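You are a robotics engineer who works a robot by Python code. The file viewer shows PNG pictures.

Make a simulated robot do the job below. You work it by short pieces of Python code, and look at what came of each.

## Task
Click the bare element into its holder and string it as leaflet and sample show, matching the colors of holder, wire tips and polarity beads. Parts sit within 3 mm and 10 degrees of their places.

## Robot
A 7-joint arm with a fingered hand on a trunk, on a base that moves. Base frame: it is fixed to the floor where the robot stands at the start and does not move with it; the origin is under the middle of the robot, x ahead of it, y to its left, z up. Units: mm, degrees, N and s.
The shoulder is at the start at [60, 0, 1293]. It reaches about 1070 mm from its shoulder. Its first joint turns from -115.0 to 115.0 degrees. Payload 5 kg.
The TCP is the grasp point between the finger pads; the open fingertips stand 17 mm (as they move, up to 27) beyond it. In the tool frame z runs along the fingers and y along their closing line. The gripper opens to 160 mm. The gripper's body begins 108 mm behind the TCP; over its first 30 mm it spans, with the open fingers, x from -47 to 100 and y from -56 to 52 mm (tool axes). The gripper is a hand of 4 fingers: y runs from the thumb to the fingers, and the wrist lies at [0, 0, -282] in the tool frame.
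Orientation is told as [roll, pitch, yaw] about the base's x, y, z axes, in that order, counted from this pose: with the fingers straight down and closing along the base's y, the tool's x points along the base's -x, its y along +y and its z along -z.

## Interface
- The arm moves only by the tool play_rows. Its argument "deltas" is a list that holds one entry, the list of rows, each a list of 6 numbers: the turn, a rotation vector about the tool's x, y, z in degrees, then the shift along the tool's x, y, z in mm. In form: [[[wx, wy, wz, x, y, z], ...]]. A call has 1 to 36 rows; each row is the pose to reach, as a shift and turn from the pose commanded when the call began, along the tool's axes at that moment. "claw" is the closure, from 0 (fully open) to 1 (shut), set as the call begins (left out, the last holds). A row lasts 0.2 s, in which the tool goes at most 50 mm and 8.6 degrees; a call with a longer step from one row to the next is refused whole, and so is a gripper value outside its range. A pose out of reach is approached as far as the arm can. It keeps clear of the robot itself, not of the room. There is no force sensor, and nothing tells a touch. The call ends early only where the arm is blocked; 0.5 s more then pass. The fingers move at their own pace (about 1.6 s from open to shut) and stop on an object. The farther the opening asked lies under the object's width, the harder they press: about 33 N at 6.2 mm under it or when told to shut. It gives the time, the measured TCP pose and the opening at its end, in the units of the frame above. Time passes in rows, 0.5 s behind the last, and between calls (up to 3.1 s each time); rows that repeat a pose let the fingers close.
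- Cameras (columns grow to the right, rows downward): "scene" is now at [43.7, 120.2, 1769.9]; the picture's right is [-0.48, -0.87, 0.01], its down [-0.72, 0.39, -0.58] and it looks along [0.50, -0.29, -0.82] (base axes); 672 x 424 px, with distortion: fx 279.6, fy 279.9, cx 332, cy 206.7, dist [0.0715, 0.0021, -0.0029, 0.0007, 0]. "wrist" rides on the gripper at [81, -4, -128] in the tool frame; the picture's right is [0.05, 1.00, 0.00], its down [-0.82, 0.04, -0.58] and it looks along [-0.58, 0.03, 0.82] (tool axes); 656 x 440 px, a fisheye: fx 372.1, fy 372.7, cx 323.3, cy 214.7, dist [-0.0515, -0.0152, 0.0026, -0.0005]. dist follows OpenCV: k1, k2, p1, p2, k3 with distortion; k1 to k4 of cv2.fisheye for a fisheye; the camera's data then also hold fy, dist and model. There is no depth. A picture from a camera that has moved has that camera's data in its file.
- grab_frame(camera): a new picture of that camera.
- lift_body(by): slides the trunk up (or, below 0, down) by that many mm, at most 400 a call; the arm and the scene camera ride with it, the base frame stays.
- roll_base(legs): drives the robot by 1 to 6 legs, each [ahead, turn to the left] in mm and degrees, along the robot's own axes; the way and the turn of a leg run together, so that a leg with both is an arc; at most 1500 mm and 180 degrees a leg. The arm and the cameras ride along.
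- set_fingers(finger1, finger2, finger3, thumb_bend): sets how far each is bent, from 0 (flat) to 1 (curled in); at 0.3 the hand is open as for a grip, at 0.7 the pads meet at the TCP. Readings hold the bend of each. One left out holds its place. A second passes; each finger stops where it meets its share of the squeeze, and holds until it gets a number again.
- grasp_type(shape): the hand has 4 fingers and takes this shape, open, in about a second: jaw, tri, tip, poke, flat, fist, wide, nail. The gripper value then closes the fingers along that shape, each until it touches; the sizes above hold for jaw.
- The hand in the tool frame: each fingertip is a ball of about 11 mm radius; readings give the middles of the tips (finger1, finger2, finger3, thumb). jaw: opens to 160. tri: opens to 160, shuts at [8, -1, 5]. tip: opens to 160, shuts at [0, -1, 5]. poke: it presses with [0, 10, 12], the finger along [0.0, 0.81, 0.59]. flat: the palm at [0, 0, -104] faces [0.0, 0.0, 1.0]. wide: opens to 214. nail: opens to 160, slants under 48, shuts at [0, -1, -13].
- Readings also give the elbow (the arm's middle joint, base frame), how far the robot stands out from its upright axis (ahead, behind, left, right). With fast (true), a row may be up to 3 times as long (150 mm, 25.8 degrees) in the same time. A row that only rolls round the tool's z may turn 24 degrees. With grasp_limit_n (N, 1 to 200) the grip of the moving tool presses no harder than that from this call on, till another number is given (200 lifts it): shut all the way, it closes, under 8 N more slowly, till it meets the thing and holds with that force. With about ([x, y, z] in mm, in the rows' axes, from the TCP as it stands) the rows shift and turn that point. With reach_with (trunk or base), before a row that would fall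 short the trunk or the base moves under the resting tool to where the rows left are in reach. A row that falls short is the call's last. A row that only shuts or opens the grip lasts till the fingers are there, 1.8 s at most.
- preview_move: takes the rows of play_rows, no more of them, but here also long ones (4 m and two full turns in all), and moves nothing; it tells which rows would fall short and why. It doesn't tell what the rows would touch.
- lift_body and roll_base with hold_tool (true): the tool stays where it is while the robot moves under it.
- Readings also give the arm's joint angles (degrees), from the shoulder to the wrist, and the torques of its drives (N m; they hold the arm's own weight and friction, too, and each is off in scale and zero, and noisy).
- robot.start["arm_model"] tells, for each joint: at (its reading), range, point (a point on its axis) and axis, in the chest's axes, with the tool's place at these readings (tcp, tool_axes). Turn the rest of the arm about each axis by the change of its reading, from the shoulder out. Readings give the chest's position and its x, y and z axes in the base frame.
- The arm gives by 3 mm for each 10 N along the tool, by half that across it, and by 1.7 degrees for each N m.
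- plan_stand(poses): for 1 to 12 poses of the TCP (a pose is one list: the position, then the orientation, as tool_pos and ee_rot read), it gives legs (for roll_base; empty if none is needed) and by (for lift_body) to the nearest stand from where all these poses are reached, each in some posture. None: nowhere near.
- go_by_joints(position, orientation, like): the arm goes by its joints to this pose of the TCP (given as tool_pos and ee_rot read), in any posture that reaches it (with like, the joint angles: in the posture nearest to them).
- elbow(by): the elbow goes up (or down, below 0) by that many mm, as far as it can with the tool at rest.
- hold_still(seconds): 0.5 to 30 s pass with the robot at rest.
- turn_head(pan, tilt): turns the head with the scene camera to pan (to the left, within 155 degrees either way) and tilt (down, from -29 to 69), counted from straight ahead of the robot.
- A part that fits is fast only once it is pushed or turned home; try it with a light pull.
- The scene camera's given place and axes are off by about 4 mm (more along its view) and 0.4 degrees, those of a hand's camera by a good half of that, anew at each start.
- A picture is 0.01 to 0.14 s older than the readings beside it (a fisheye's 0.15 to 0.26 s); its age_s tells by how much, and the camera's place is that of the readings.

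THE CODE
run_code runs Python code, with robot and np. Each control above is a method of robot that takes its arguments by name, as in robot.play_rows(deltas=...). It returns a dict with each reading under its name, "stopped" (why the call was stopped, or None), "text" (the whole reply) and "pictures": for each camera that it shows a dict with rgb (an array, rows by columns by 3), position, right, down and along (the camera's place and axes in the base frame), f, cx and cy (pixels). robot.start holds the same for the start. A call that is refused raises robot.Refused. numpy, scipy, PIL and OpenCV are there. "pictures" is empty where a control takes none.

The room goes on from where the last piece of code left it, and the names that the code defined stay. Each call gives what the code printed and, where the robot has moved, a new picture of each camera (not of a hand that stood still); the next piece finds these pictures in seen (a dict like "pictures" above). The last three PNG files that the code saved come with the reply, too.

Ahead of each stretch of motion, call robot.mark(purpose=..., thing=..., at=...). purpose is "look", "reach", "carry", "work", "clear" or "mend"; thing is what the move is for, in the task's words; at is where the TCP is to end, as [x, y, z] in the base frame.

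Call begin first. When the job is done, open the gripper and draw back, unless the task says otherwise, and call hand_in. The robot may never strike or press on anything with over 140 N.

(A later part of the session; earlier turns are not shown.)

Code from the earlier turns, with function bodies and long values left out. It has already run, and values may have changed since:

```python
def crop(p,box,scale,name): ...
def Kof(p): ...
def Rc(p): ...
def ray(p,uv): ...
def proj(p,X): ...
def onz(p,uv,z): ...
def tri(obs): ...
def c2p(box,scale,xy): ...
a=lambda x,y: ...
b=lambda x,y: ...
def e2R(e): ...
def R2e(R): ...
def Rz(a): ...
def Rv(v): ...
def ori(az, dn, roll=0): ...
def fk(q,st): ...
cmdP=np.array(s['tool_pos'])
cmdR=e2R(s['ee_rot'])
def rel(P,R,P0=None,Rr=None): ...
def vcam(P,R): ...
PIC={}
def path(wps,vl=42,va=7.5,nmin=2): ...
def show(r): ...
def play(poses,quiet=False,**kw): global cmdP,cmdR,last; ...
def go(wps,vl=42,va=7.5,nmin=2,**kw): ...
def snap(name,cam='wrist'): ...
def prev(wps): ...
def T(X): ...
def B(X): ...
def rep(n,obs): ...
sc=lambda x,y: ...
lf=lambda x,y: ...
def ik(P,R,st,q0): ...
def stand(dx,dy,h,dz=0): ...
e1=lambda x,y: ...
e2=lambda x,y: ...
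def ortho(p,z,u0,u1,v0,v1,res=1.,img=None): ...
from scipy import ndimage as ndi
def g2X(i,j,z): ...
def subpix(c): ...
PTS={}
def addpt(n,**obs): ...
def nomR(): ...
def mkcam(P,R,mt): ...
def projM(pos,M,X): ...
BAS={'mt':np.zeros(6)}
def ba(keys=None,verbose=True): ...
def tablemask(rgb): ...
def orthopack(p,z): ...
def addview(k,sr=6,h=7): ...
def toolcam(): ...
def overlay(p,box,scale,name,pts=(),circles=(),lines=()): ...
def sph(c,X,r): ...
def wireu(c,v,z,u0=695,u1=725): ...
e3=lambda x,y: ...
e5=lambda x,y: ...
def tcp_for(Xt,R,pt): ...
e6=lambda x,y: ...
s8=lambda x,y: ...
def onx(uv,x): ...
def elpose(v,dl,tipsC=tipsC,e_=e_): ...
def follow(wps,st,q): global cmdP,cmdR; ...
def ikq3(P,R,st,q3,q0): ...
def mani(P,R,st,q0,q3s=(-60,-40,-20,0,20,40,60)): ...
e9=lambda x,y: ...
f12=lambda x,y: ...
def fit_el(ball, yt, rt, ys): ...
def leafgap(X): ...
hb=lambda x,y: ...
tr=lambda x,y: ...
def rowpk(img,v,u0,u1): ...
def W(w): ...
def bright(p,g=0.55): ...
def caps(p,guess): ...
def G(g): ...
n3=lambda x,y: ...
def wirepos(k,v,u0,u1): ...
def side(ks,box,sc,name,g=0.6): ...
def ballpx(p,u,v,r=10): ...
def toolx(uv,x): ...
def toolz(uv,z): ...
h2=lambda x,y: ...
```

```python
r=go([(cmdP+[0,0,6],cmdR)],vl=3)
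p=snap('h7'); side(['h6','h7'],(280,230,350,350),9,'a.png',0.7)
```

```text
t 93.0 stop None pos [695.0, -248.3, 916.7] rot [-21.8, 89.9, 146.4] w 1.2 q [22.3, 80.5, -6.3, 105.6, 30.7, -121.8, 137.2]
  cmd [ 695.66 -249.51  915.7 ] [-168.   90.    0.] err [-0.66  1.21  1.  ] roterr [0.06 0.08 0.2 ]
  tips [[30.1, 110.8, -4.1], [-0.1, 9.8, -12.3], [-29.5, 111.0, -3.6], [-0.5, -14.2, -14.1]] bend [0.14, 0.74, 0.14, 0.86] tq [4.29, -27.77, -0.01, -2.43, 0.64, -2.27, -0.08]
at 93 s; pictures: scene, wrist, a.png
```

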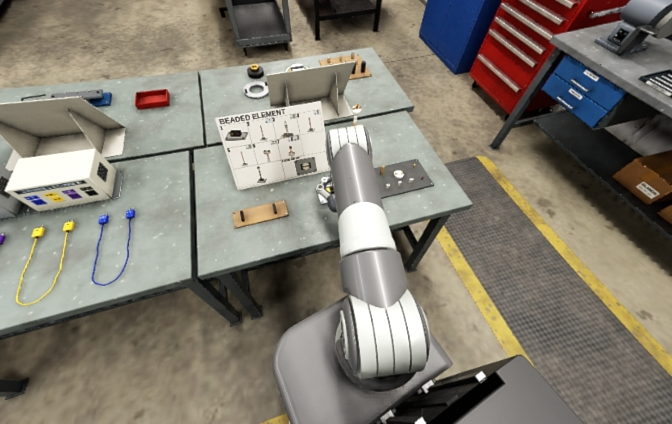

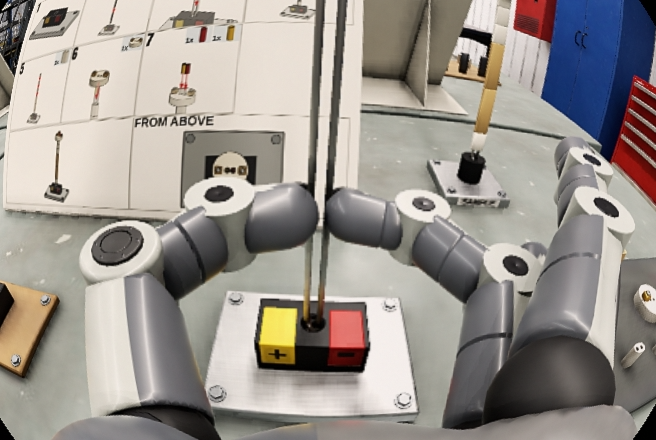

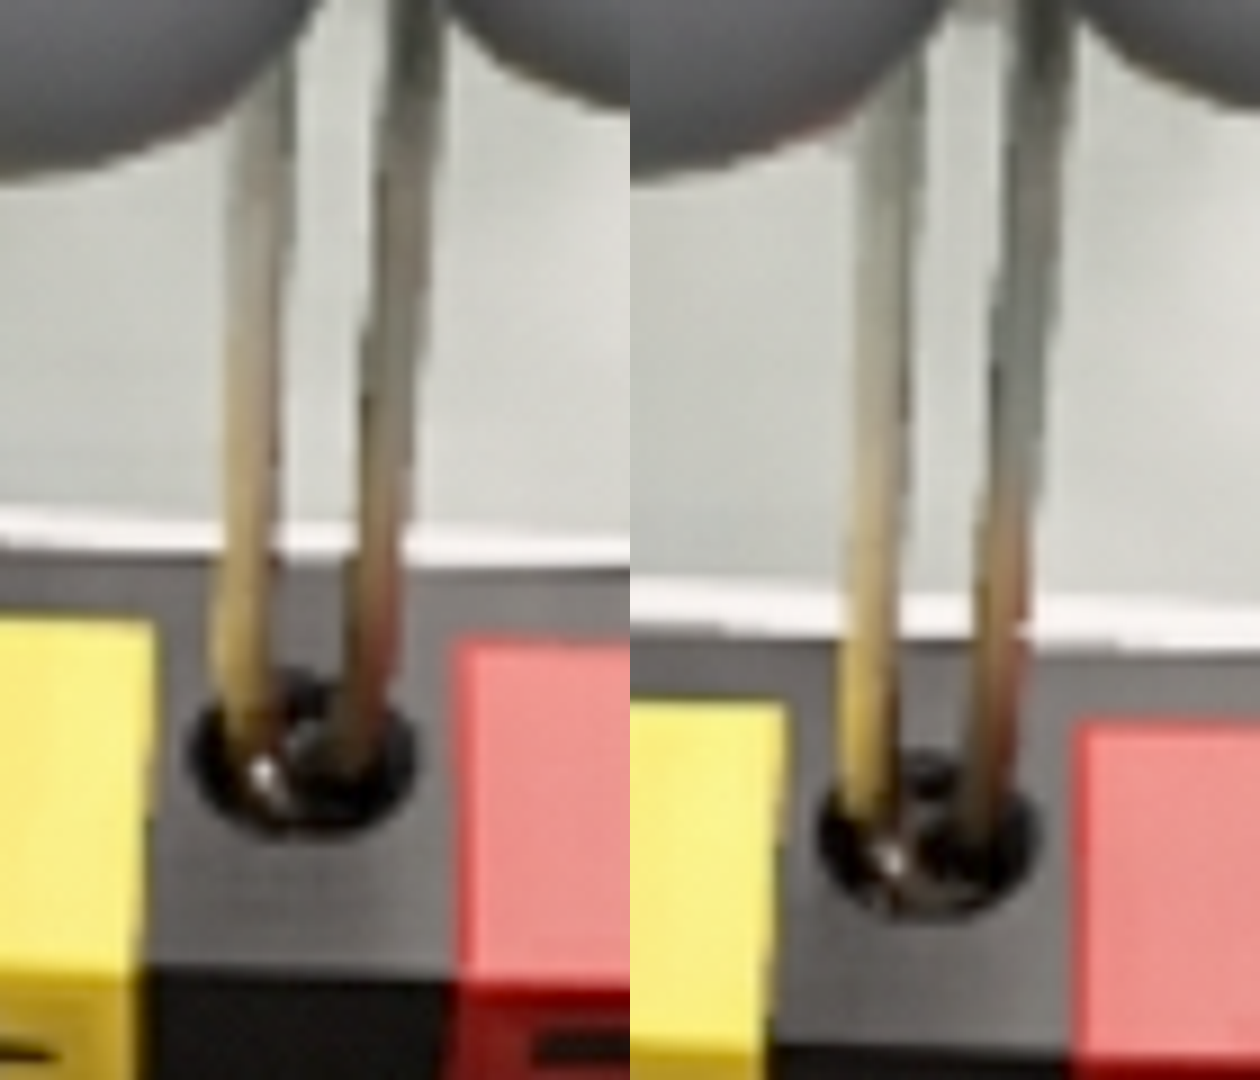

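```python
PBk=B([640,-150,1015]); RBk=ori(2,10)
robot.mark(purpose='clear',thing='bare element',at=[float(x) for x in PBk])
r=play([(cmdP,cmdR)],claw=W(30),quiet=True)
r=go([(cmdP+cmdR@np.array([0,0,-45])+[0,0,15],cmdR),(PBk,RBk)],vl=30)
p=snap('w1'); print(addview('w1')); print(proj(p,B([[728.3,-97,1059],[728.3,-97,837]]))); crop(p,(150,0,350,400),3,'a.png')
```

```text
t 97.0 stop None pos [595.2, -277.9, 1014.9] rot [-0.3, 79.7, -178.4] w 30.0 q [22.9, 63.2, -26.8, 125.0, 4.9, -124.3, 148.7]
  cmd [ 594.83 -279.79 1015.  ] [   0.   80. -178.] err [ 0.37  1.89 -0.1 ] roterr [ 0.04  0.3  -0.1 ]
  tips [[30.2, 118.6, -9.7], [-1.0, 26.2, -11.3], [-29.3, 123.8, -15.2], [0.6, -28.7, -14.0]] bend [0.05, 0.67, 0.01, 0.53] tq [3.21, -21.96, -4.07, -1.95, 0.44, -1.69, -0.33]
32
[[277.6   23.66]
 [283.98 264.51]]
at 97 s; pictures: scene, wrist, a.png
```

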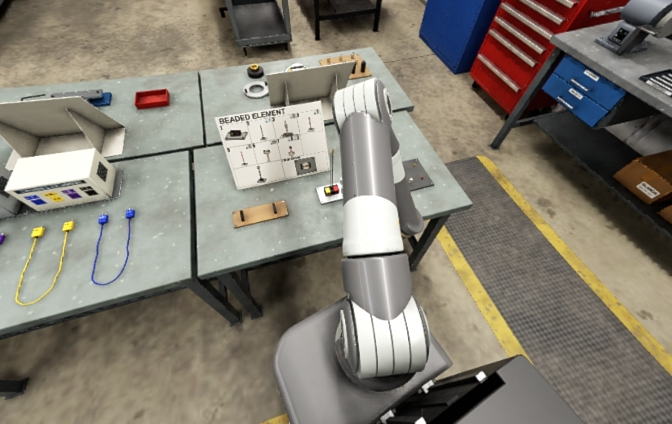

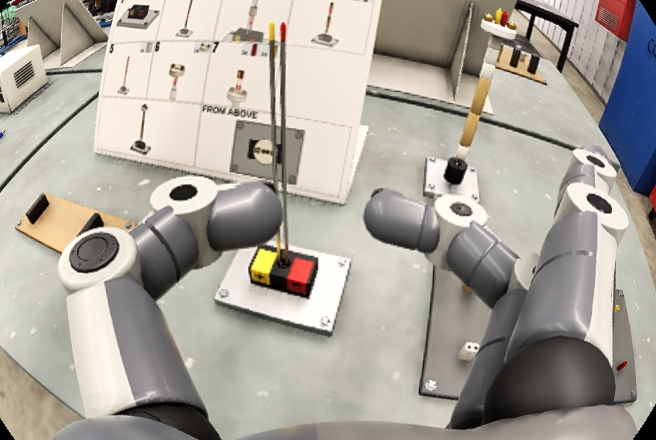

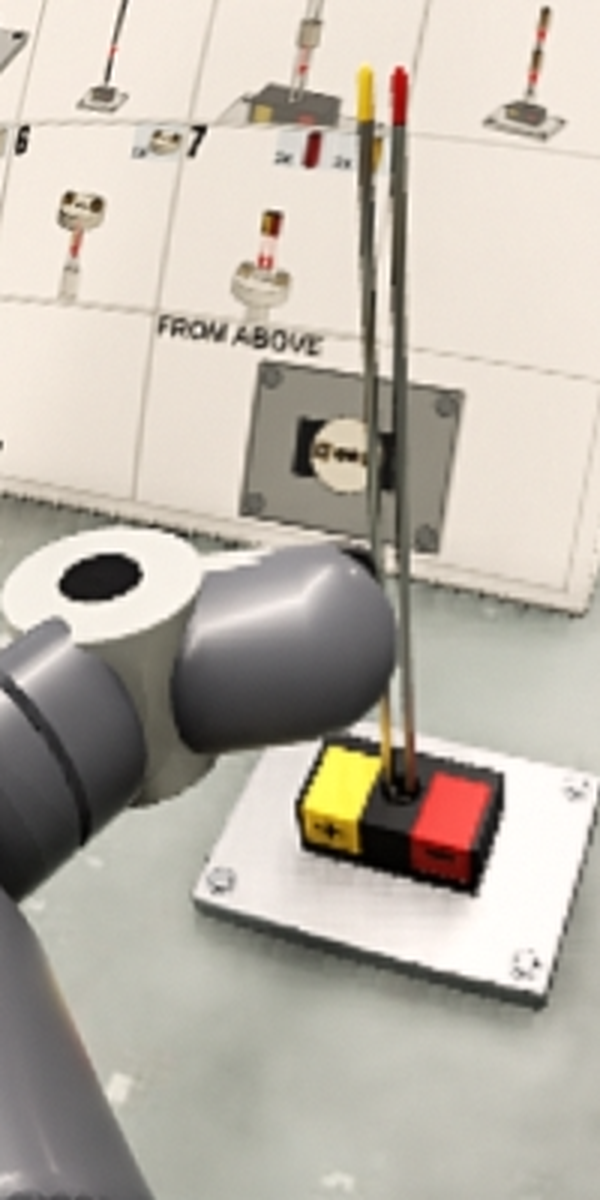

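```python
w1=lambda x,y:c2p((150,0),3,(x,y))
addpt('hole',w1=w1(400,788)); addpt('hsNL',w1=w1(219,881)); addpt('hsNR',w1=w1(526,964)); addpt('hsFR',w1=w1(577,790)); addpt('ytip',w1=w1(366,65)); addpt('rtip',w1=w1(400,65))
PC=B([650,-340,965]); RC=ori(30,52)
robot.mark(purpose='reach',thing='first white bead',at=[float(x) for x in B([688,-400,823])])
r=robot.grasp_type(shape='tip'); last=r
ps=path([(PC,RC)]); pr=robot.preview_move(deltas=[[[float(x) for x in rel(P,R)] for P,R in ps]]); print(pr['text'])
if 'every row is in reach' in pr['text']:
    r=play(ps,claw=W(30)); p=snap('tr2'); print(addview('tr2'))
    r=robot.roll_base(legs=[[120,-70],[130,45]],hold_tool=True); last=r; print(r['text']); show(r)
    p=snap('tr3'); crop(PIC['tr2'],(130,0,530,420),3,'a.png')
```

```text
every row is in reach
fingertips at the last pose, as now bent (base frame): [[639.0, -561.0, 992.0], [612.0, -541.0, 960.0], [598.0, -590.0, 959.0], [523.0, -388.0, 961.0]]
t 100.2 stop None pos [563.7, -466.2, 963.6] rot [-0.1, 38.1, -149.8] w 38.7 q [26.9, 75.4, -55.7, 79.1, -49.4, -104.4, 167.9]
  cmd [ 565.11 -467.71  965.  ] [  -0.   38. -150.] err [-1.41  1.51 -1.4 ] roterr [ 0.12 -0.05  0.26]
  tips [[30.2, 118.6, -9.7], [-0.4, 26.3, 6.2], [-29.3, 123.8, -15.2], [-0.3, -37.5, 5.0]] bend [0.05, 0.62, 0.01, 0.58] tq [3.25, -28.63, -8.36, -5.05, 0.89, -0.64, -0.08]
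45
time_s: 117.2
tool_pos: [572.7, -456.4, 964.3]
ee_rot: [-0.3, 38.1, -148.8]
grip_width: 30.9
shape: tip
bend: [0.02, 0.63, 0.02, 0.62]
fingertips: [[30.1, 122.8, -12.4], [0.6, 24.7, 6.3], [-29.3, 123.8, -15.2], [-0.1, -27.5, 3.1]]
joint angles: [-11.7, 64.2, -58.4, 128.7, -48.8, -106.2, 136.1]
joint torques: [2.73, -18.9, -7.03, -1.19, 0.24, -1.22, -0.17]
elbow: [577.9, -285.9, 1439.0]
trunk travel left (down, up): [-899.0, 91.0]
robot x, y, heading: [184.4, -157.5, -23.2]
stands out: [606.0, 301.0, 345.0, 345.0]
chest position: [201.3, -167.1, 1292.3]
chest axes: [[0.9173, -0.3978, -0.0181], [0.3979, 0.9174, -0.0003], [0.0167, -0.0069, 0.9998]]
head pan, tilt: [-29.0, 53.6]
t 117.2 stop None pos [572.7, -456.4, 964.3] rot [-0.3, 38.1, -148.8] w 30.9 q [-11.7, 64.2, -58.4, 128.7, -48.8, -106.2, 136.1]
  cmd [ 565.11 -467.71  965.  ] [  -0.   38. -150.] err [ 7.59 11.31 -0.7 ] roterr [0.25 0.03 1.38]
  tips [[30.1, 122.8, -12.4], [0.6, 24.7, 6.3], [-29.3, 123.8, -15.2], [-0.1, -27.5, 3.1]] bend [0.02, 0.63, 0.02, 0.62] tq [2.73, -18.9, -7.03, -1.19, 0.24, -1.22, -0.17]
at 117 s; pictures: scene, wrist, a.png
```

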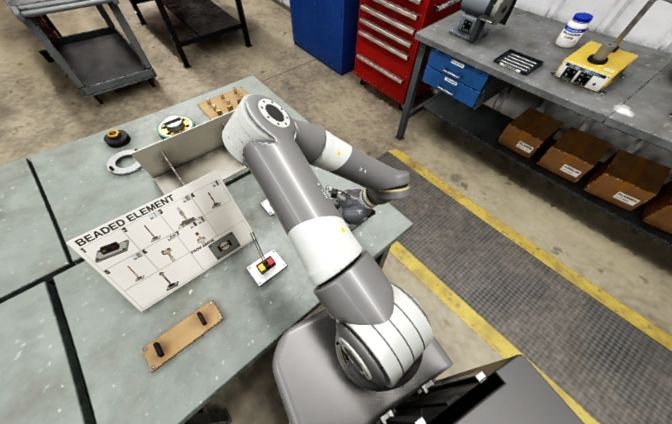

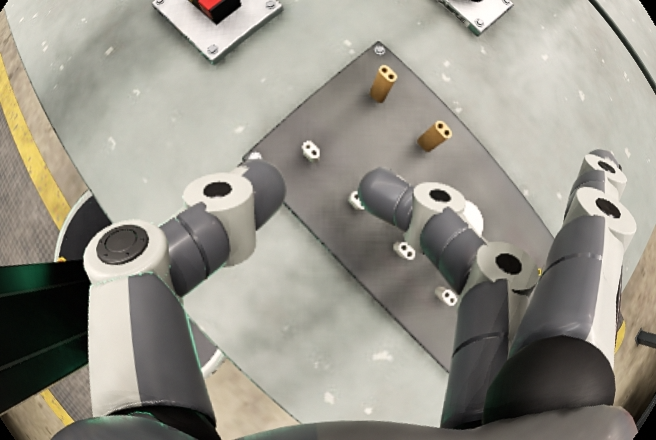

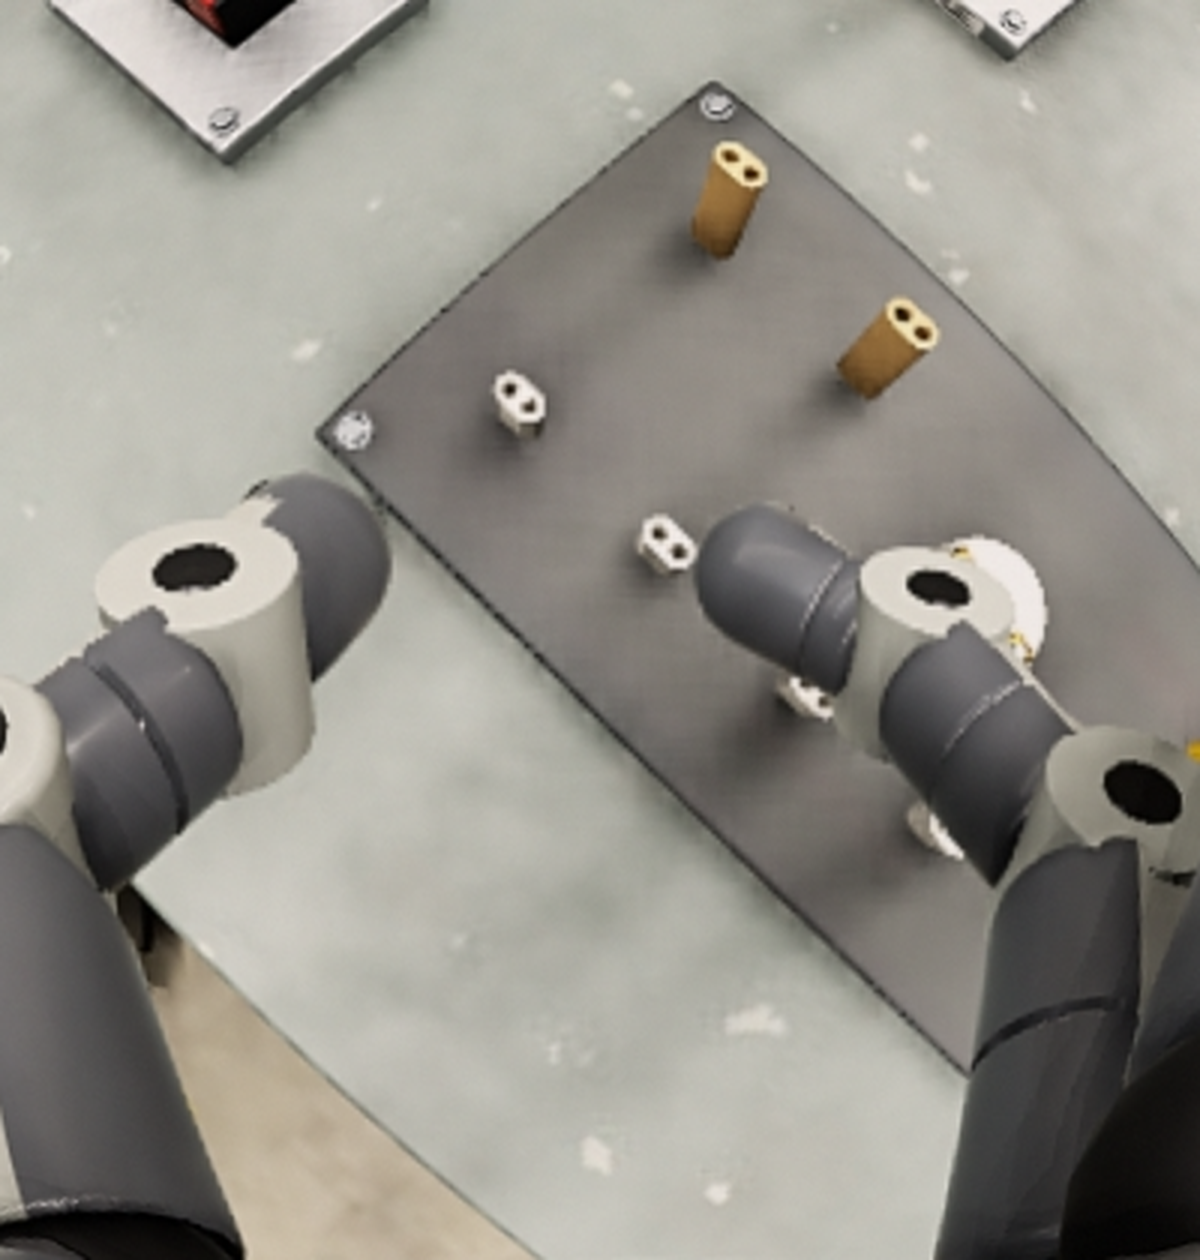

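```python
print(addview('tr3'))
cmdP=np.array(last['tool_pos']);cmdR=e2R(last['ee_rot']); PIC['tr3']['cmdP']=cmdP.copy();PIC['tr3']['cmdR']=cmdR.copy()
def dark(p,uv,r=2.6,it=4):
    g=p['rgb'].astype(float).mean(2); uv=np.array(uv,float)
    d=np.arange(-r-1,r+1.01,0.25); U,V=np.meshgrid(d,d); rr=np.hypot(U,V)
    for i in range(it):
        w=ndi.map_coordinates(g,[V+uv[1],U+uv[0]],order=3); hi=np.percentile(w[rr<r+1],70); lo_=w[rr<r].min()
        m=np.clip((hi-w)/(hi-lo_)-0.3,0,1)*(rr<r); uv=uv+np.array([(m*U).sum(),(m*V).sum()])/m.sum()
    return uv
t1=lambda x,y:c2p((150,100),3.5,(x,y)); t2=lambda x,y:c2p((130,0),3,(x,y))
A={'w1a':((124,843),(509,389)),'w1b':((154,841),(528,406)),'w2a':((360,826),(659,533)),'w2b':((390,823),(678,551)),'t1a':((84,471),(731,157)),'t1b':((111,469),(751,172)),'t2a':((335,444),(902,314)),'t2b':((366,440),(921,332))}
for n,(q1,q2) in A.items(): addpt(n,tray1=dark(PIC['tray1'],t1(*q1)),tr2=dark(PIC['tr2'],t2(*q2)))
for n,q in {'w3a':(605,798),'w3b':(636,793),'w4a':(842,762),'w4b':(870,755),'da':(655,587),'db':(682,587)}.items(): addpt(n,tray1=dark(PIC['tray1'],t1(*q)))
addpt('tsFL',tray1=t1(48,443),tr2=t2(716,103),tr3=(379.7,48.7)); addpt('tsNL',tr2=t2(352,429),w1=(430.7,385.3),w0=b(932,262)); addpt('hsNR',tr2=t2(224,121)); addpt('ssNR',tr2=t2(1013,21))
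crop(PIC['tr3'],(280,40,480,320),4.5,'a.png')
KS=['tray1','sample','leaf','w0','el1','h1','n1','h2','h3','w1','tr2','tr3']; ba(KS)
```

```text
81
mount [ 0.28  0.06  0.64 -0.22 -0.13  0.  ] +- [0.48 0.32 0.4  0.05 0.04 0.04] zt 799.09 +- 0.55
tray1 [ 0.09  0.81  0.37  0.02 -0.03 -0.02] n 67 med 0.12 tool-cmd [-0.22  2.51  0.68] [ 0.13 -0.1  -0.14]
sample [-0.08 -0.04  0.52  0.03  0.04 -0.04] n 39 med 0.15 tool-cmd [-2.08 -0.33 -0.05] [-0.1   0.18 -0.1 ]
leaf [-0.11  0.8  -0.63  0.1  -0.01  0.08] n 23 med 0.2 tool-cmd [-1.52  1.39 -0.17] [ 0.13  0.04 -0.08]
w0 [ 0.05 -0.19 -0.06  0.    0.    0.02] n 17 med 0.15 tool-cmd [ 0.48  0.49 -0.08] [0.06 0.03 0.01]
el1 [ 0.63 -0.42 -0.26  0.04 -0.03  0.02] n 35 med 0.11 tool-cmd [-1.07  0.85  0.03] [-0.12  0.21 -0.07]
h1 [-0.57  0.27  0.18  0.05 -0.01 -0.09] n 17 med 0.24 tool-cmd [-1.17  2.8   1.69] [ 0.27 -0.06 -0.24]
n1 [ 0.46 -0.1  -0.35 -0.01 -0.01 -0.02] n 34 med 0.15 tool-cmd [0.36 1.12 1.  ] [ 0.02  0.31 -0.21]
h2 [ 0.51 -0.46  0.13  0.03  0.01 -0.08] n 22 med 0.15 tool-cmd [-0.49  1.47  0.87] [0.07 0.06 0.01]
h3 [ 0.39 -0.71  0.8  -0.03 -0.03 -0.07] n 12 med 0.19 tool-cmd [-1.32  0.93  0.4 ] [ 0.11 -0.01  0.08]
w1 [-1.17  0.03 -0.1  -0.    0.06 -0.04] n 39 med 0.15 tool-cmd [-0.75  1.69  0.52] [ 0.07  0.37 -0.18]
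tr2 [-0.59 -1.16 -0.7   0.06 -0.03 -0.07] n 76 med 0.11 tool-cmd [-1.24  0.32 -1.65] [ 0.21 -0.1   0.13]
tr3 [ 0.39  1.17  0.1  -0.01 -0.    0.32] n 67 med 0.14 tool-cmd [0.58 0.68 0.39] [ 0.01 -0.02  0.35]
ball [712.72 334.67 824.15] [ 8.26 15.04 15.47] 0.3
bsFL [742.66 315.89 806.03] [ 8.85 12.13 14.92] 0.2
bsFR [740.79 112.2  808.27] [0.62 0.58 1.65] 0.1
bsNR [678.89 112.21 808.92] [0.49 0.61 1.63] 0.2
leafTR [1004.14 -134.68 1064.13] [1.08 0.6  0.69] 0.3
ssNR [ 914.56 -299.35  813.9 ] [1.72 0.52 2.  ] 0.4
tsFR [ 801.8  -538.11  808.29] [1.02 1.05 1.55] 0.3
hole [728.58 -96.98 836.57] [0.4  0.38 0.68] 0.4
hsFL [764.92 -46.18 811.31] [0.45 0.41 0.78] 0.3
hsNR [ 692.26 -147.96  811.53] [0.44 0.43 0.77] 0.2
hsNL [692.38 -45.96 811.56] [0.44 0.42 0.82] 1.0
yelFL [738.13 -69.69 836.83] [0.41 0.39 0.72] 0.4
yelFR [737.64 -88.31 837.46] [0.42 0.4  0.73] 0.6
yt2 [694.33 -94.65 813.35] [1.82 3.52 7.62] 0.2
rt2 [688.68 -89.02 819.49] [1.77 3.05 6.8 ] 0.0
hsFR [ 764.5  -148.38  810.56] [0.6  0.51 1.01] 0.6
w1a [ 686.54 -283.76  829.61] [1.73 1.53 6.81] 0.1
w1b [ 686.66 -290.75  829.16] [1.7  1.38 6.84] 0.3
w2a [ 686.98 -338.08  825.43] [1.39 0.48 6.49] 0.0
w2b [ 687.03 -345.23  825.99] [1.36 0.44 6.44] 0.1
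t1a [ 768.08 -283.29  855.2 ] [3.79 1.2  6.51] 0.1
t1b [ 765.32 -291.62  860.49] [3.55 1.   6.15] 0.0
t2a [ 765.91 -343.88  858.47] [3.06 0.54 5.74] 0.1
t2b [ 767.05 -350.82  856.58] [3.05 0.64 5.78] 0.0
tsFL [ 805.24 -255.11  806.41] [3.65 1.2  6.  ] 0.4
tsNL [ 650.95 -255.38  808.19] [0.53 0.48 1.06] 0.6
at 117 s; pictures: a.png
```

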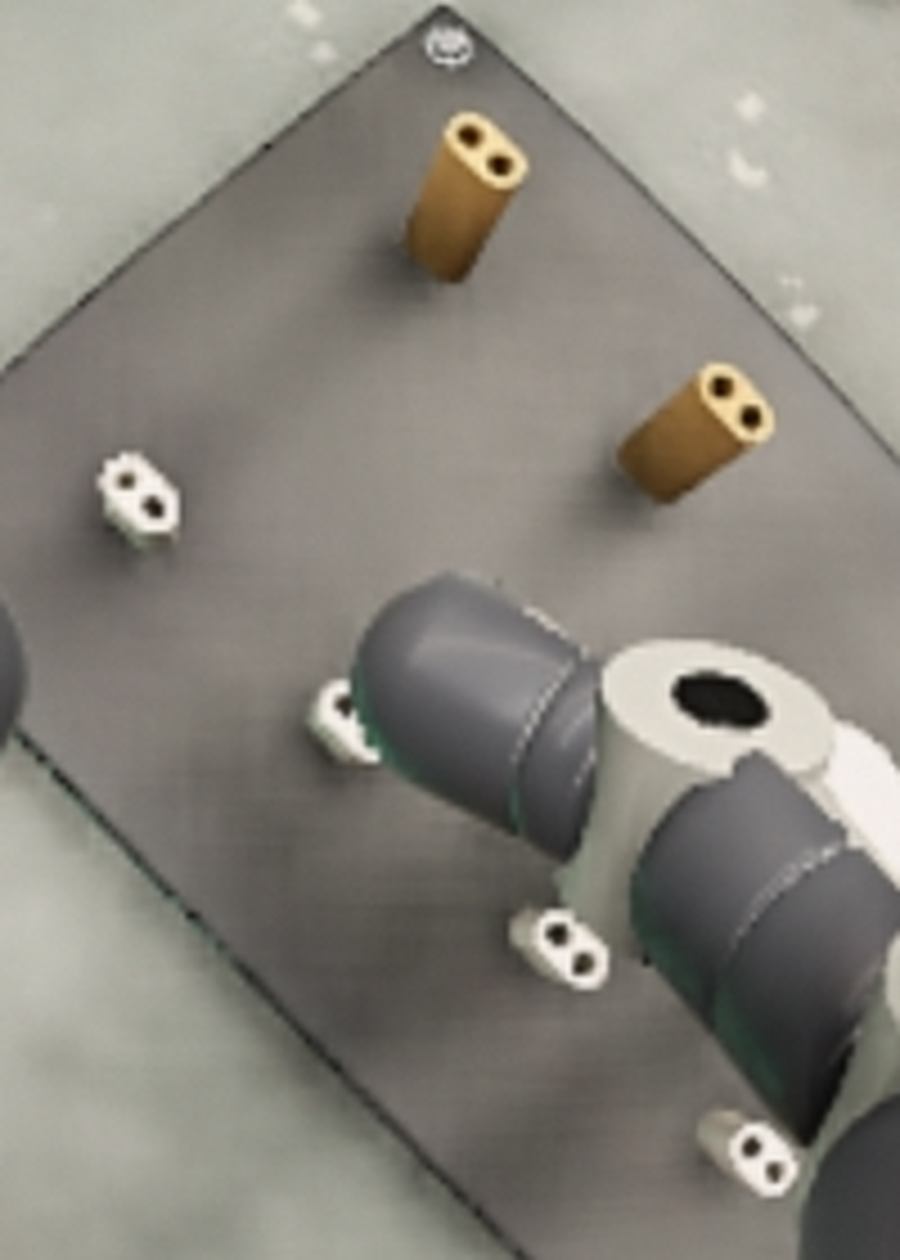

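```python
def onu(c,uv,u):
    d=T(ray(c,uv));o=T(c['position']); return o+d*(u-o[0])/d[0]
def onv(c,uv,v):
    d=T(ray(c,uv));o=T(c['position']); return o+d*(v-o[1])/d[1]
sm=lambda x,y:c2p((240,10),4,(x,y))
addpt('sytip',sample=sm(322,91),leaf=(618,93),w1=(497.3,7.3))
c=BAS['cam']['sample']; print(tri([(BAS['cam'][k],uv) for k,uv in PTS['sytip'].items()]),T(tri([(BAS['cam'][k],uv) for k,uv in PTS['sytip'].items()])[0]))
U0=954.
for n,q,du in [('tip',(322,91),0),('pol top',(320,120),-3),('pol bot',(319,206),-3),('disc top front',(335,233),-20),('disc bot front',(333,287),-20),('disc L',(213,225),0),('disc R',(457,232),0),('w',(322,376),-4.5),('w',(316,480),-4.5),('t',(308,579),-4.5),('t',(293,801),-4.5),('w',(280,986),-4.5),('wb',(277,1053),-4.5),('bead L',(274,480),0),('bead R',(358,480),0),('polL',(301,160),0),('polM',(340,160),0),('polR',(381,160),0),('termL',(226,180),-4),('termR',(450,192),-4),('term top',(254,173),-4),('term bot',(254,202),-4)]: print(n,onu(c,sm(*q),U0+du))
c=BAS['cam']['tray1']
for n in ['w1a','w1b','w2a','w2b','w3a','w3b','w4a','w4b']: print(n,T(onz(c,PTS[n]['tray1'],826)))
for n in ['t1a','t1b','t2a','t2b']: print(n,T(onz(c,PTS[n]['tray1'],857)),T(onz(BAS['cam']['tr2'],PTS[n]['tr2'],857)))
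for n in ['da','db']: print(n,T(onz(c,PTS[n]['tray1'],815)))
c=BAS['cam']['w1']; print([onu(c,PTS[n]['w1'],728.5) for n in ('ytip','rtip')])
```

```text
(array([ 876.51, -459.74, 1058.77]), [array([-1.9,  0.4]), array([-0.3, -0.3]), array([1.4, 0.4])]) [ 952.94 -267.46 1058.77]
tip [ 954.   -268.73 1058.97]
pol top [ 951.   -268.66 1054.08]
pol bot [ 951.   -269.31 1038.4 ]
disc top front [ 934.   -272.02 1037.43]
disc bot front [ 934.   -272.21 1028.06]
disc L [ 954.   -251.02 1033.53]
disc R [ 954.   -293.66 1034.51]
w [ 949.5  -271.46 1007.08]
w [ 949.5  -271.42  986.69]
t [ 949.5  -270.91  966.24]
t [ 949.5  -270.13  915.  ]
w [ 949.5  -269.1   863.51]
wb [ 949.5  -269.05  841.95]
bead L [ 954.   -263.66  984.46]
bead R [ 954.   -279.3   985.25]
polL [ 954.   -265.8  1046.13]
polM [ 954.   -272.49 1046.47]
polR [ 954.   -279.53 1046.89]
termL [ 950.   -253.24 1042.72]
termR [ 950.   -291.48 1042.62]
term top [ 950.   -257.96 1044.15]
term bot [ 950.   -258.18 1038.86]
w1a [ 687.2  -282.61  826.  ]
w1b [ 687.09 -289.76  826.  ]
w2a [ 686.86 -338.14  826.  ]
w2b [ 686.98 -345.21  826.  ]
w3a [ 686.45 -393.4   826.  ]
w3b [ 686.5  -400.33  826.  ]
w4a [ 685.95 -448.44  826.  ]
w4b [ 686.14 -455.43  826.  ]
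t1a [ 767.2  -283.93  857.  ] [ 767.04 -283.72  857.  ]
t1b [ 767.21 -290.51  857.  ] [ 767.14 -290.86  857.  ]
t2a [ 766.65 -343.71  857.  ] [ 766.73 -343.88  857.  ]
t2b [ 766.82 -350.86  857.  ] [ 766.83 -350.82  857.  ]
da [ 739.78 -414.91  815.  ]
db [ 738.61 -421.46  815.  ]
[array([ 728.5 ,  -93.81, 1058.86]), array([ 728.5 , -100.72, 1059.31])]
at 117 s; pictures: none, as the robot has not moved
```

```python
def Rx(a): return Rv([a,0,0])
PIN=np.array([0,-0.3,4.9]); OFF=np.array([0.5,0.6,0.3])
def pose(Xt,az=78,dn=58,rx=-4.4):
    R=ori(az,dn)@Rx(rx); return B(Xt)-R@PIN-OFF,R
st=last
for n,X in [('w4',[686,-452,819.5]),('w1',[687,-286,819.5]),('t1',[767,-287,848]),('thread',[728.5,-97.3,1085]),('down',[728.5,-97.3,960])]:
    for dn in (50,58):
        print(n,dn); mani(*pose(X,dn=dn),st,[20,70,0,90,-80,-60,150],(-40,-10,20,50))
ps=path([pose([686,-452,850],dn=54)]); pr=robot.preview_move(deltas=[[[float(x) for x in rel(P,R)] for P,R in ps]]); print(pr['text'])
```

```text
w4 50
     [  19.   84.  -40.   70.  -79. -105.  126.] 0 [ 501. -458. 1298.]
     [  36.   76.  -10.   70. -117.  -85.  129.] 0 [ 420. -514. 1343.]
     [  54.   78.   20.   70. -152.  -77.  143.] 0 [ 324. -554. 1334.]
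     [  71.   89.   50.   70. -187.  -82.  166.] 0 [ 233. -568. 1269.]
w4 58
     [ 14.  79. -40.  79. -84. -92. 117.] 0 [ 520. -436. 1331.]
     [  34.   71.  -10.   79. -122.  -72.  123.] 0 [ 430. -500. 1381.]
     [  54.   72.   20.   79. -160.  -63.  141.] 0 [ 327. -547. 1371.]
     [  72.   85.   50.   79. -197.  -71.  168.] 0 [ 224. -568. 1298.]
w1 50
     [ -2.  78. -40.  98. -71. -96. 113.] 0 [ 578. -345. 1342.]
     [  23.   67.  -10.   98. -109.  -66.  113.] 0 [ 482. -451. 1407.]
     [  48.   69.   20.   98. -151.  -50.  133.] 0 [ 363. -529. 1395.]
     [  71.   85.   50.   98. -201.  -56.  173.] 0 [ 228. -568. 1296.]
w1 58
     [ -6.  74. -40. 104. -74. -84. 108.] 0 [ 584. -318. 1370.]
     [  20.   62.  -10.  104. -111.  -55.  109.] 0 [ 489. -430. 1434.]
     [  46.   64.   20.  104. -157.  -39.  134.] 0 [ 373. -515. 1423.]
     [  70.   81.   50.  104. -213.  -49.  182.] 0 [ 236. -567. 1323.]
t1 50
     [ -3.  77. -40.  88. -72. -98. 126.] 0 [ 580. -337. 1350.]
     [  18.   67.  -10.   88. -108.  -73.  126.] 0 [ 503. -431. 1405.]
     [  41.   69.   20.   88. -146.  -59.  142.] 0 [ 406. -510. 1394.]
     [  61.   83.   50.   88. -190.  -61.  173.] 0 [ 300. -561. 1313.]
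t1 58
     [ -7.  72. -40.  94. -77. -87. 121.] 0 [ 585. -311. 1379.]
     [  15.   63.  -10.   94. -113.  -62.  123.] 0 [ 507. -411. 1433.]
     [  39.   64.   20.   94. -153.  -48.  143.] 0 [ 413. -495. 1423.]
     [  60.   79.   50.   94. -201.  -53.  180.] 0 [ 306. -557. 1340.]
thread 50
     [-25.  33. -40. 121. -92. -84. 137.] 0 [ 464. -197. 1599.]
     [   0.   27.  -10.  121. -108.  -69.  140.] 0 [ 417. -269. 1618.]
     [  27.   28.   20.  121. -124.  -59.  147.] 0 [ 376. -333. 1614.]
     [  52.   37.   50.  121. -149.  -50.  163.] 0 [ 325. -416. 1582.]
thread 58
     [ -30.   28.  -40.  123. -101.  -73.  140.] 0 [ 439. -182. 1617.]
     [  -4.   23.  -10.  123. -116.  -61.  144.] 0 [ 401. -248. 1631.]
     [  23.   24.   20.  123. -131.  -53.  152.] 0 [ 369. -306. 1629.]
     [  48.   32.   50.  123. -155.  -46.  169.] 0 [ 330. -384. 1604.]
down 50
     [-26.  53. -40. 119. -74. -86. 123.] 0 [ 557. -191. 1499.]
     [  0.  44. -10. 119. -99. -61. 122.] 0 [ 497. -304. 1543.]
     [  27.   45.   20.  119. -126.  -44.  132.] 0 [ 431. -402. 1536.]
     [  52.   60.   50.  119. -179.  -35.  171.] 0 [ 344. -507. 1464.]
down 58
     [-30.  48. -40. 122. -81. -74. 122.] 0 [ 539. -170. 1525.]
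     [  -4.   39.  -10.  122. -104.  -52.  123.] 0 [ 487. -279. 1563.]
     [  23.   41.   20.  122. -132.  -36.  137.] 0 [ 433. -374. 1557.]
     [  49.   54.   50.  122. -189.  -30.  183.] 0 [ 360. -483. 1493.]
every row is in reach
fingertips at the last pose, as now bent (base frame): [[699.0, -602.0, 890.0], [603.0, -591.0, 851.0], [689.0, -651.0, 856.0], [551.0, -579.0, 849.0]]
at 117 s; pictures: scene, wrist
```

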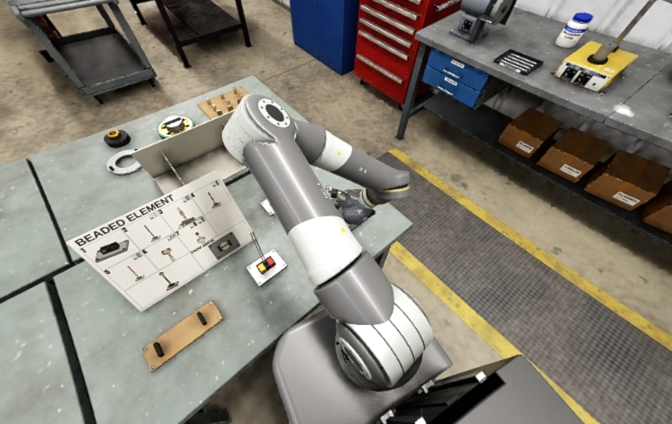

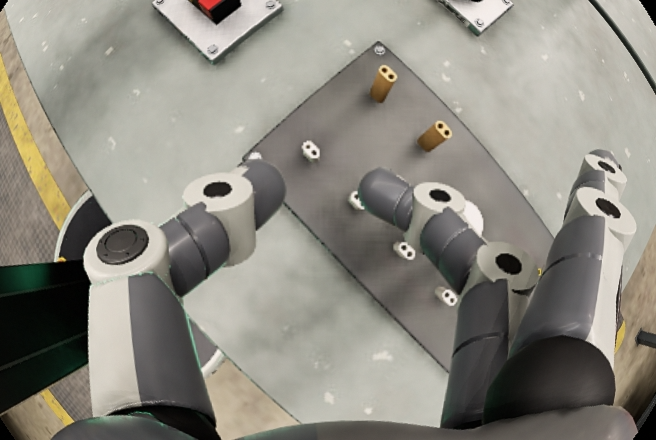

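```python
DN=52
P,R=pose([686,-452,819.5],dn=DN)
robot.mark(purpose='reach',thing='first white bead',at=[float(x) for x in P])
r=go([(P+[0,0,30],R)],claw=W(22)); print(r['elbow'])
p=snap('b1a'); print(addview('b1a')); crop(p,(250,100,400,300),6,'a.png')
```

```text
t 119.2 stop None pos [576.5, -588.4, 853.5] rot [4.3, 38.2, -102.1] w 22.4 q [8.2, 87.4, -55.4, 77.1, -58.7, -117.2, 127.1]
  cmd [ 575.83 -588.29  853.07] [   4.4   38.  -102. ] err [ 0.67 -0.11  0.43] roterr [ 0.21  0.04 -0.04]
  tips [[30.3, 123.5, -13.9], [0.1, 21.3, 6.7], [-30.4, 125.2, -14.8], [-0.6, -23.8, 4.3]] bend [0.01, 0.65, 0.01, 0.64] tq [2.42, -26.73, -8.85, -3.34, 0.04, -1.32, -0.07]
[545.6, -413.9, 1286.7]
23
at 119 s; pictures: scene, wrist, a.png
```

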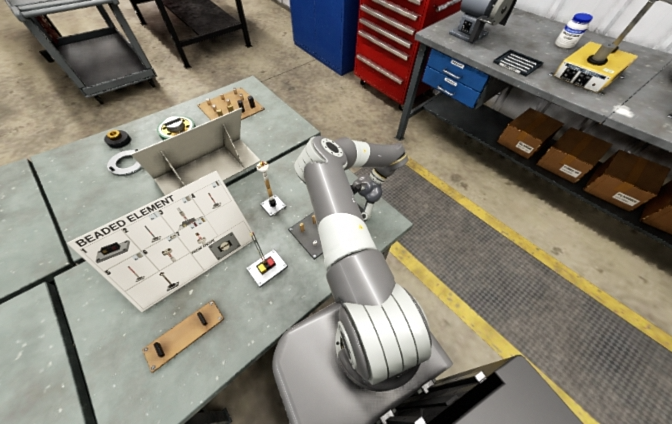

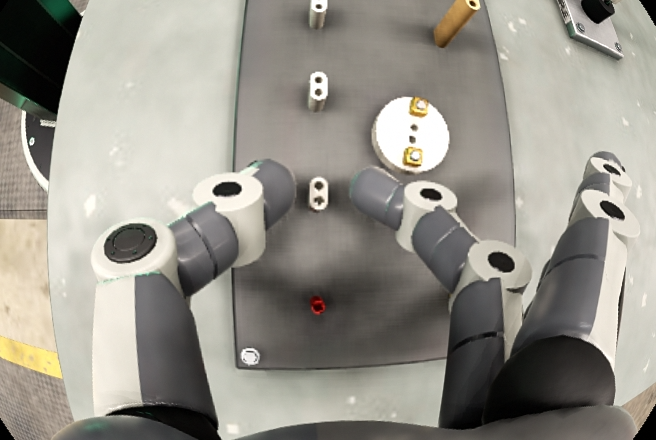

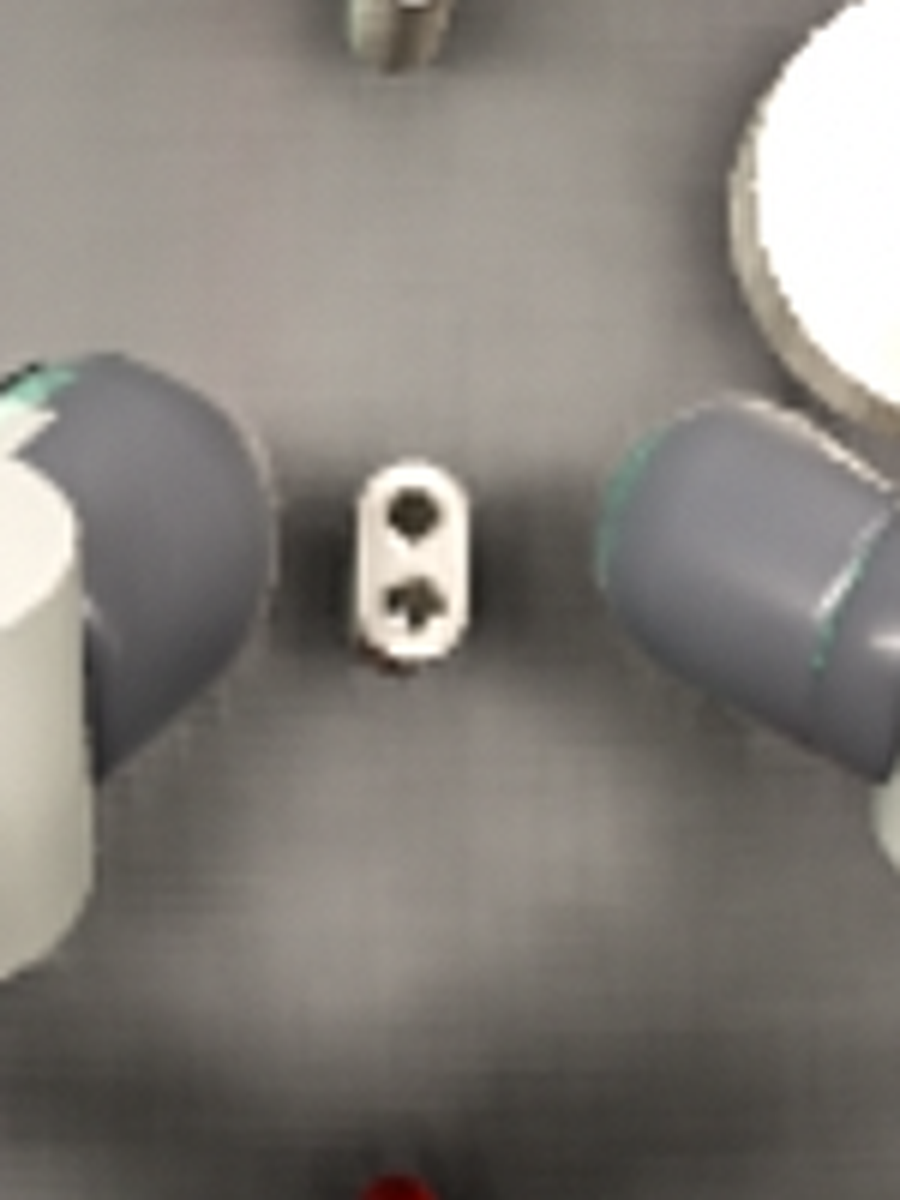

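```python
q=lambda x,y:c2p((250,100),6,(x,y)); p=PIC['b1a']
addpt('w4a',b1a=q(414,513));addpt('w4b',b1a=q(415,602))
for n,uv in {'w3a':(319,80),'w3b':(319,92),'da':(414,128),'db':(412,139),'w2b':(319,9)}.items(): addpt(n,b1a=dark(p,uv,3.5))
addpt('red',b1a=dark(p,(318,307),3),tray1=dark(PIC['tray1'],t1(1064,719),2)); addpt('t2b',b1a=dark(p,(473,4),3)); del PTS['t2b']['b1a']
addpt('tsNR',b1a=(250,356),w0=b(181,143))
KS=['tray1','sample','w0','n1','h1','h2','w1','tr2','tr3','b1a']; ba(KS)
P,R=BAS['tool']['b1a']; C=(BAS['X']['w4a']+BAS['X']['w4b'])/2; print('bead top',T(C),'pinch',T(P+R@PIN))
tc=toolcam()
def tipfit(p,guess,rad):
    # silhouette points given by hand -> ball centre near the tip plane
    pass
for uv,z in [(q(277,515),4.0),(q(597,545),6.4)]: print(toolz(uv,z))
crop(p,(360,80,470,190),9,'a.png'); crop(p,(300,285,340,325),16,'b.png')
```

```text
mount [ 0.08 -0.18  0.65 -0.2  -0.09 -0.03] +- [0.48 0.32 0.45 0.05 0.04 0.04] zt 799.19 +- 0.58
tray1 [ 0.27  0.8   0.5   0.01 -0.04 -0.04] n 77 med 0.12 tool-cmd [-0.04  2.5   0.81] [ 0.13 -0.11 -0.15]
sample [-0.04  0.05  0.65  0.03  0.03 -0.03] n 28 med 0.16 tool-cmd [-2.03 -0.24  0.09] [-0.11  0.17 -0.09]
w0 [ 0.17 -0.03  0.12  0.01 -0.04  0.01] n 21 med 0.15 tool-cmd [0.59 0.65 0.09] [ 0.07 -0.01  0.  ]
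n1 [ 0.37 -0.09 -0.25 -0.02 -0.   -0.02] n 27 med 0.11 tool-cmd [0.27 1.13 1.1 ] [ 0.    0.31 -0.21]
h1 [-0.47  0.43  0.23  0.05 -0.01 -0.05] n 18 med 0.27 tool-cmd [-1.08  2.96  1.74] [ 0.27 -0.06 -0.21]
h2 [ 0.68 -0.67  0.08  0.05  0.   -0.07] n 20 med 0.17 tool-cmd [-0.32  1.25  0.82] [0.09 0.05 0.03]
w1 [-1.03 -0.17 -0.32 -0.    0.04 -0.05] n 32 med 0.16 tool-cmd [-0.62  1.49  0.3 ] [ 0.07  0.35 -0.19]
tr2 [-0.23 -1.27 -0.64  0.03 -0.04 -0.08] n 76 med 0.11 tool-cmd [-0.87  0.21 -1.59] [ 0.18 -0.11  0.11]
tr3 [ 0.74  1.06  0.15 -0.04 -0.01  0.31] n 68 med 0.14 tool-cmd [0.94 0.56 0.44] [-0.02 -0.03  0.34]
b1a [-0.46 -0.1  -0.51  0.09  0.07 -0.01] n 30 med 0.08 tool-cmd [ 0.44 -0.18 -0.14] [ 0.31  0.1  -0.06]
ssNR [ 914.88 -299.11  813.95] [1.72 0.51 2.01] 0.4
tsFR [ 802.2  -537.94  808.42] [1.01 1.04 1.56] 0.4
hole [728.77 -97.   836.63] [0.41 0.4  0.7 ] 0.3
hsFL [765.06 -46.2  811.38] [0.48 0.45 0.8 ] 0.4
hsNR [ 692.46 -147.97  811.61] [0.44 0.44 0.79] 0.2
hsNL [692.56 -46.05 811.64] [0.47 0.46 0.84] 1.0
yelFL [738.31 -69.72 836.89] [0.43 0.42 0.74] 0.4
yelFR [737.83 -88.32 837.52] [0.44 0.43 0.76] 0.6
yt2 [694.4  -95.32 812.31] [1.85 3.58 7.72] 0.2
rt2 [688.75 -89.6  818.61] [1.78 3.1  6.86] 0.1
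hsFR [ 764.73 -148.3   810.62] [0.61 0.52 1.02] 0.6
w1a [ 686.7  -283.78  830.13] [1.73 1.53 6.82] 0.1
w1b [ 686.81 -290.75  829.7 ] [1.71 1.38 6.85] 0.3
w2a [ 687.15 -337.99  826.04] [1.39 0.46 6.49] 0.0
w2b [ 687.12 -345.14  826.56] [0.39 0.42 0.91] 0.2
t1a [ 768.1  -283.24  855.62] [3.8  1.2  6.53] 0.1
t1b [ 765.32 -291.57  860.95] [3.56 0.99 6.17] 0.0
t2a [ 765.89 -343.73  859.05] [3.06 0.52 5.75] 0.1
t2b [ 767.02 -350.66  857.17] [3.05 0.63 5.78] 0.0
w3a [ 686.6  -393.19  826.69] [0.42 0.46 1.12] 0.0
w3b [ 686.53 -400.11  826.81] [0.42 0.45 1.14] 0.1
w4a [ 686.49 -447.81  827.25] [0.43 0.41 1.41] 0.5
w4b [ 686.56 -454.85  827.14] [0.43 0.42 1.43] 0.3
da [ 738.89 -414.31  817.97] [0.61 0.42 1.32] 0.1
db [ 737.6  -420.85  817.54] [0.63 0.42 1.39] 0.5
tsFL [ 805.43 -254.99  806.58] [3.67 1.2  6.03] 0.4
tsNL [ 651.22 -255.29  808.21] [0.52 0.46 1.07] 0.6
sytip [ 965.04 -268.32 1057.56] [3.48 1.16 0.83] 0.4
red [ 685.88 -506.84  822.51] [0.43 0.72 2.06] 0.1
tsNR [ 649.85 -537.62  807.49] [0.49 0.58 1.16] 0.5
bead top [ 686.53 -451.33  827.19] pinch [ 686.09 -452.76  849.07]
[  2.36 -11.03   4.  ]
[-0.39 11.26  6.4 ]
at 119 s; pictures: a.png, b.png
```

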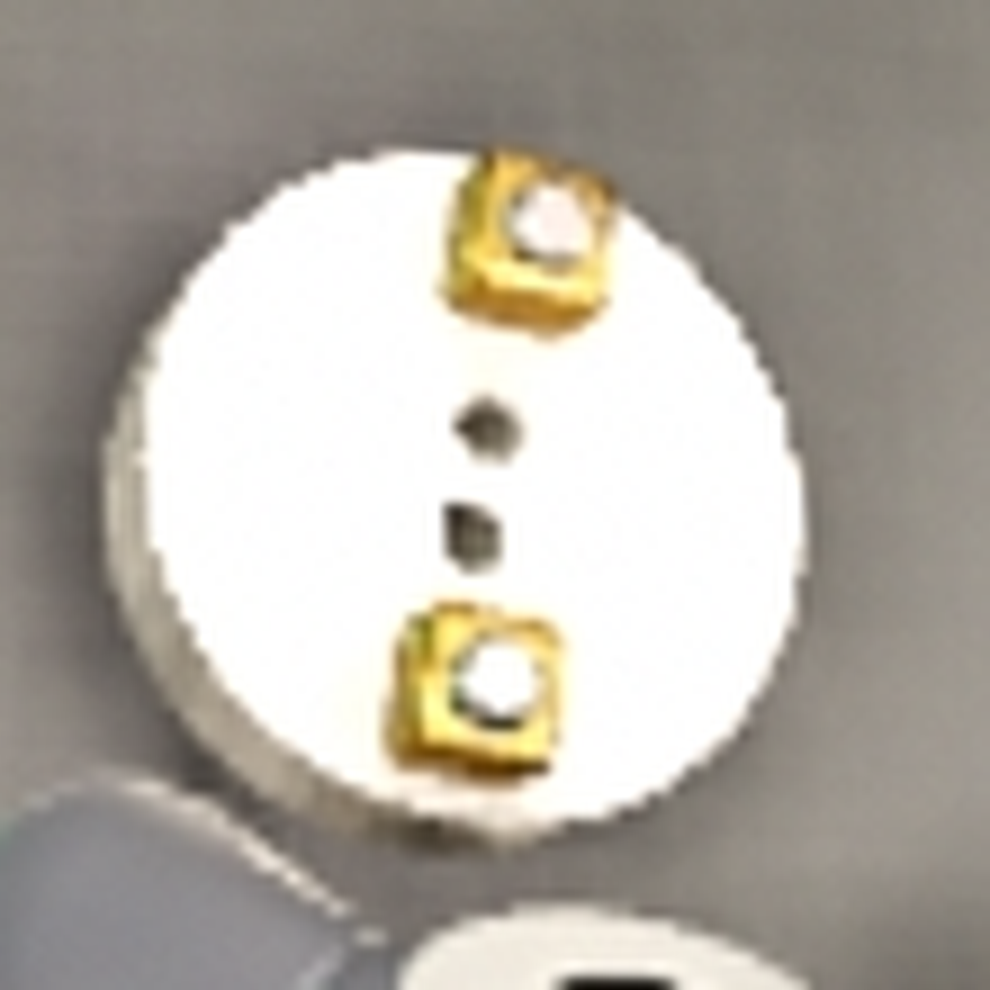

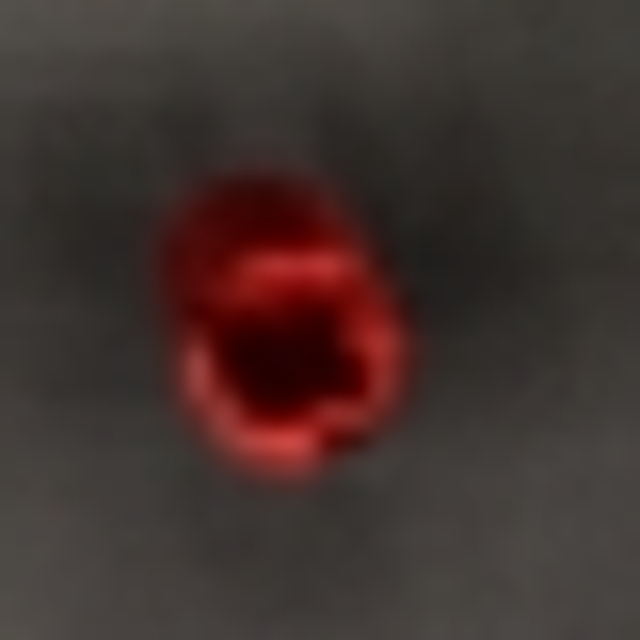

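```python
r=go([(cmdP+B([0,1.4,-28.8]),cmdR)],vl=14,quiet=True); snap('b1b')
r=play([(cmdP,cmdR)],claw=1.0,grasp_limit_n=2.5); snap('b1c')
robot.mark(purpose='carry',thing='first white bead',at=[float(x) for x in pose([728.6,-97.3,1085],dn=DN)[0]])
r=play([(cmdP+[0,0,d],cmdR) for d in (4,12,25)]); snap('b1d')
side(['b1b','b1c','b1d'],(285,150,360,240),6.5,'a.png',0.9)
```

```text
t 122.2 stop None pos [574.0, -587.6, 827.5] rot [3.7, 38.4, -102.2] w 6.8 q [9.2, 90.0, -54.4, 74.4, -58.9, -115.4, 126.9]
  cmd [ 576.12 -586.92  824.27] [   4.4   38.  -102. ] err [-2.12 -0.68  3.23] roterr [0.51 0.45 0.23]
  tips [[29.9, 119.4, -10.2], [-0.1, 11.2, 6.0], [-29.8, 116.7, -7.8], [-0.3, -18.8, 3.7]] bend [0.06, 0.7, 0.09, 0.67] tq [1.02, -21.32, -5.66, -2.73, 1.28, 1.11, -0.41]
t 123.8 stop None pos [576.7, -587.1, 851.0] rot [4.5, 38.1, -101.9] w 5.3 q [7.8, 87.9, -55.5, 77.3, -58.1, -117.0, 126.8]
  cmd [ 576.12 -586.92  849.27] [   4.4   38.  -102. ] err [ 0.58 -0.18  1.73] roterr [ 0.08 -0.1   0.04]
  tips [[29.8, 112.5, -5.2], [-0.5, 10.3, 7.4], [-29.9, 115.2, -5.7], [-0.2, -17.9, 3.4]] bend [0.12, 0.7, 0.1, 0.67] tq [3.55, -25.39, -8.43, -3.2, -0.14, -1.33, -0.06]
at 124 s; pictures: scene, wrist, a.png
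```

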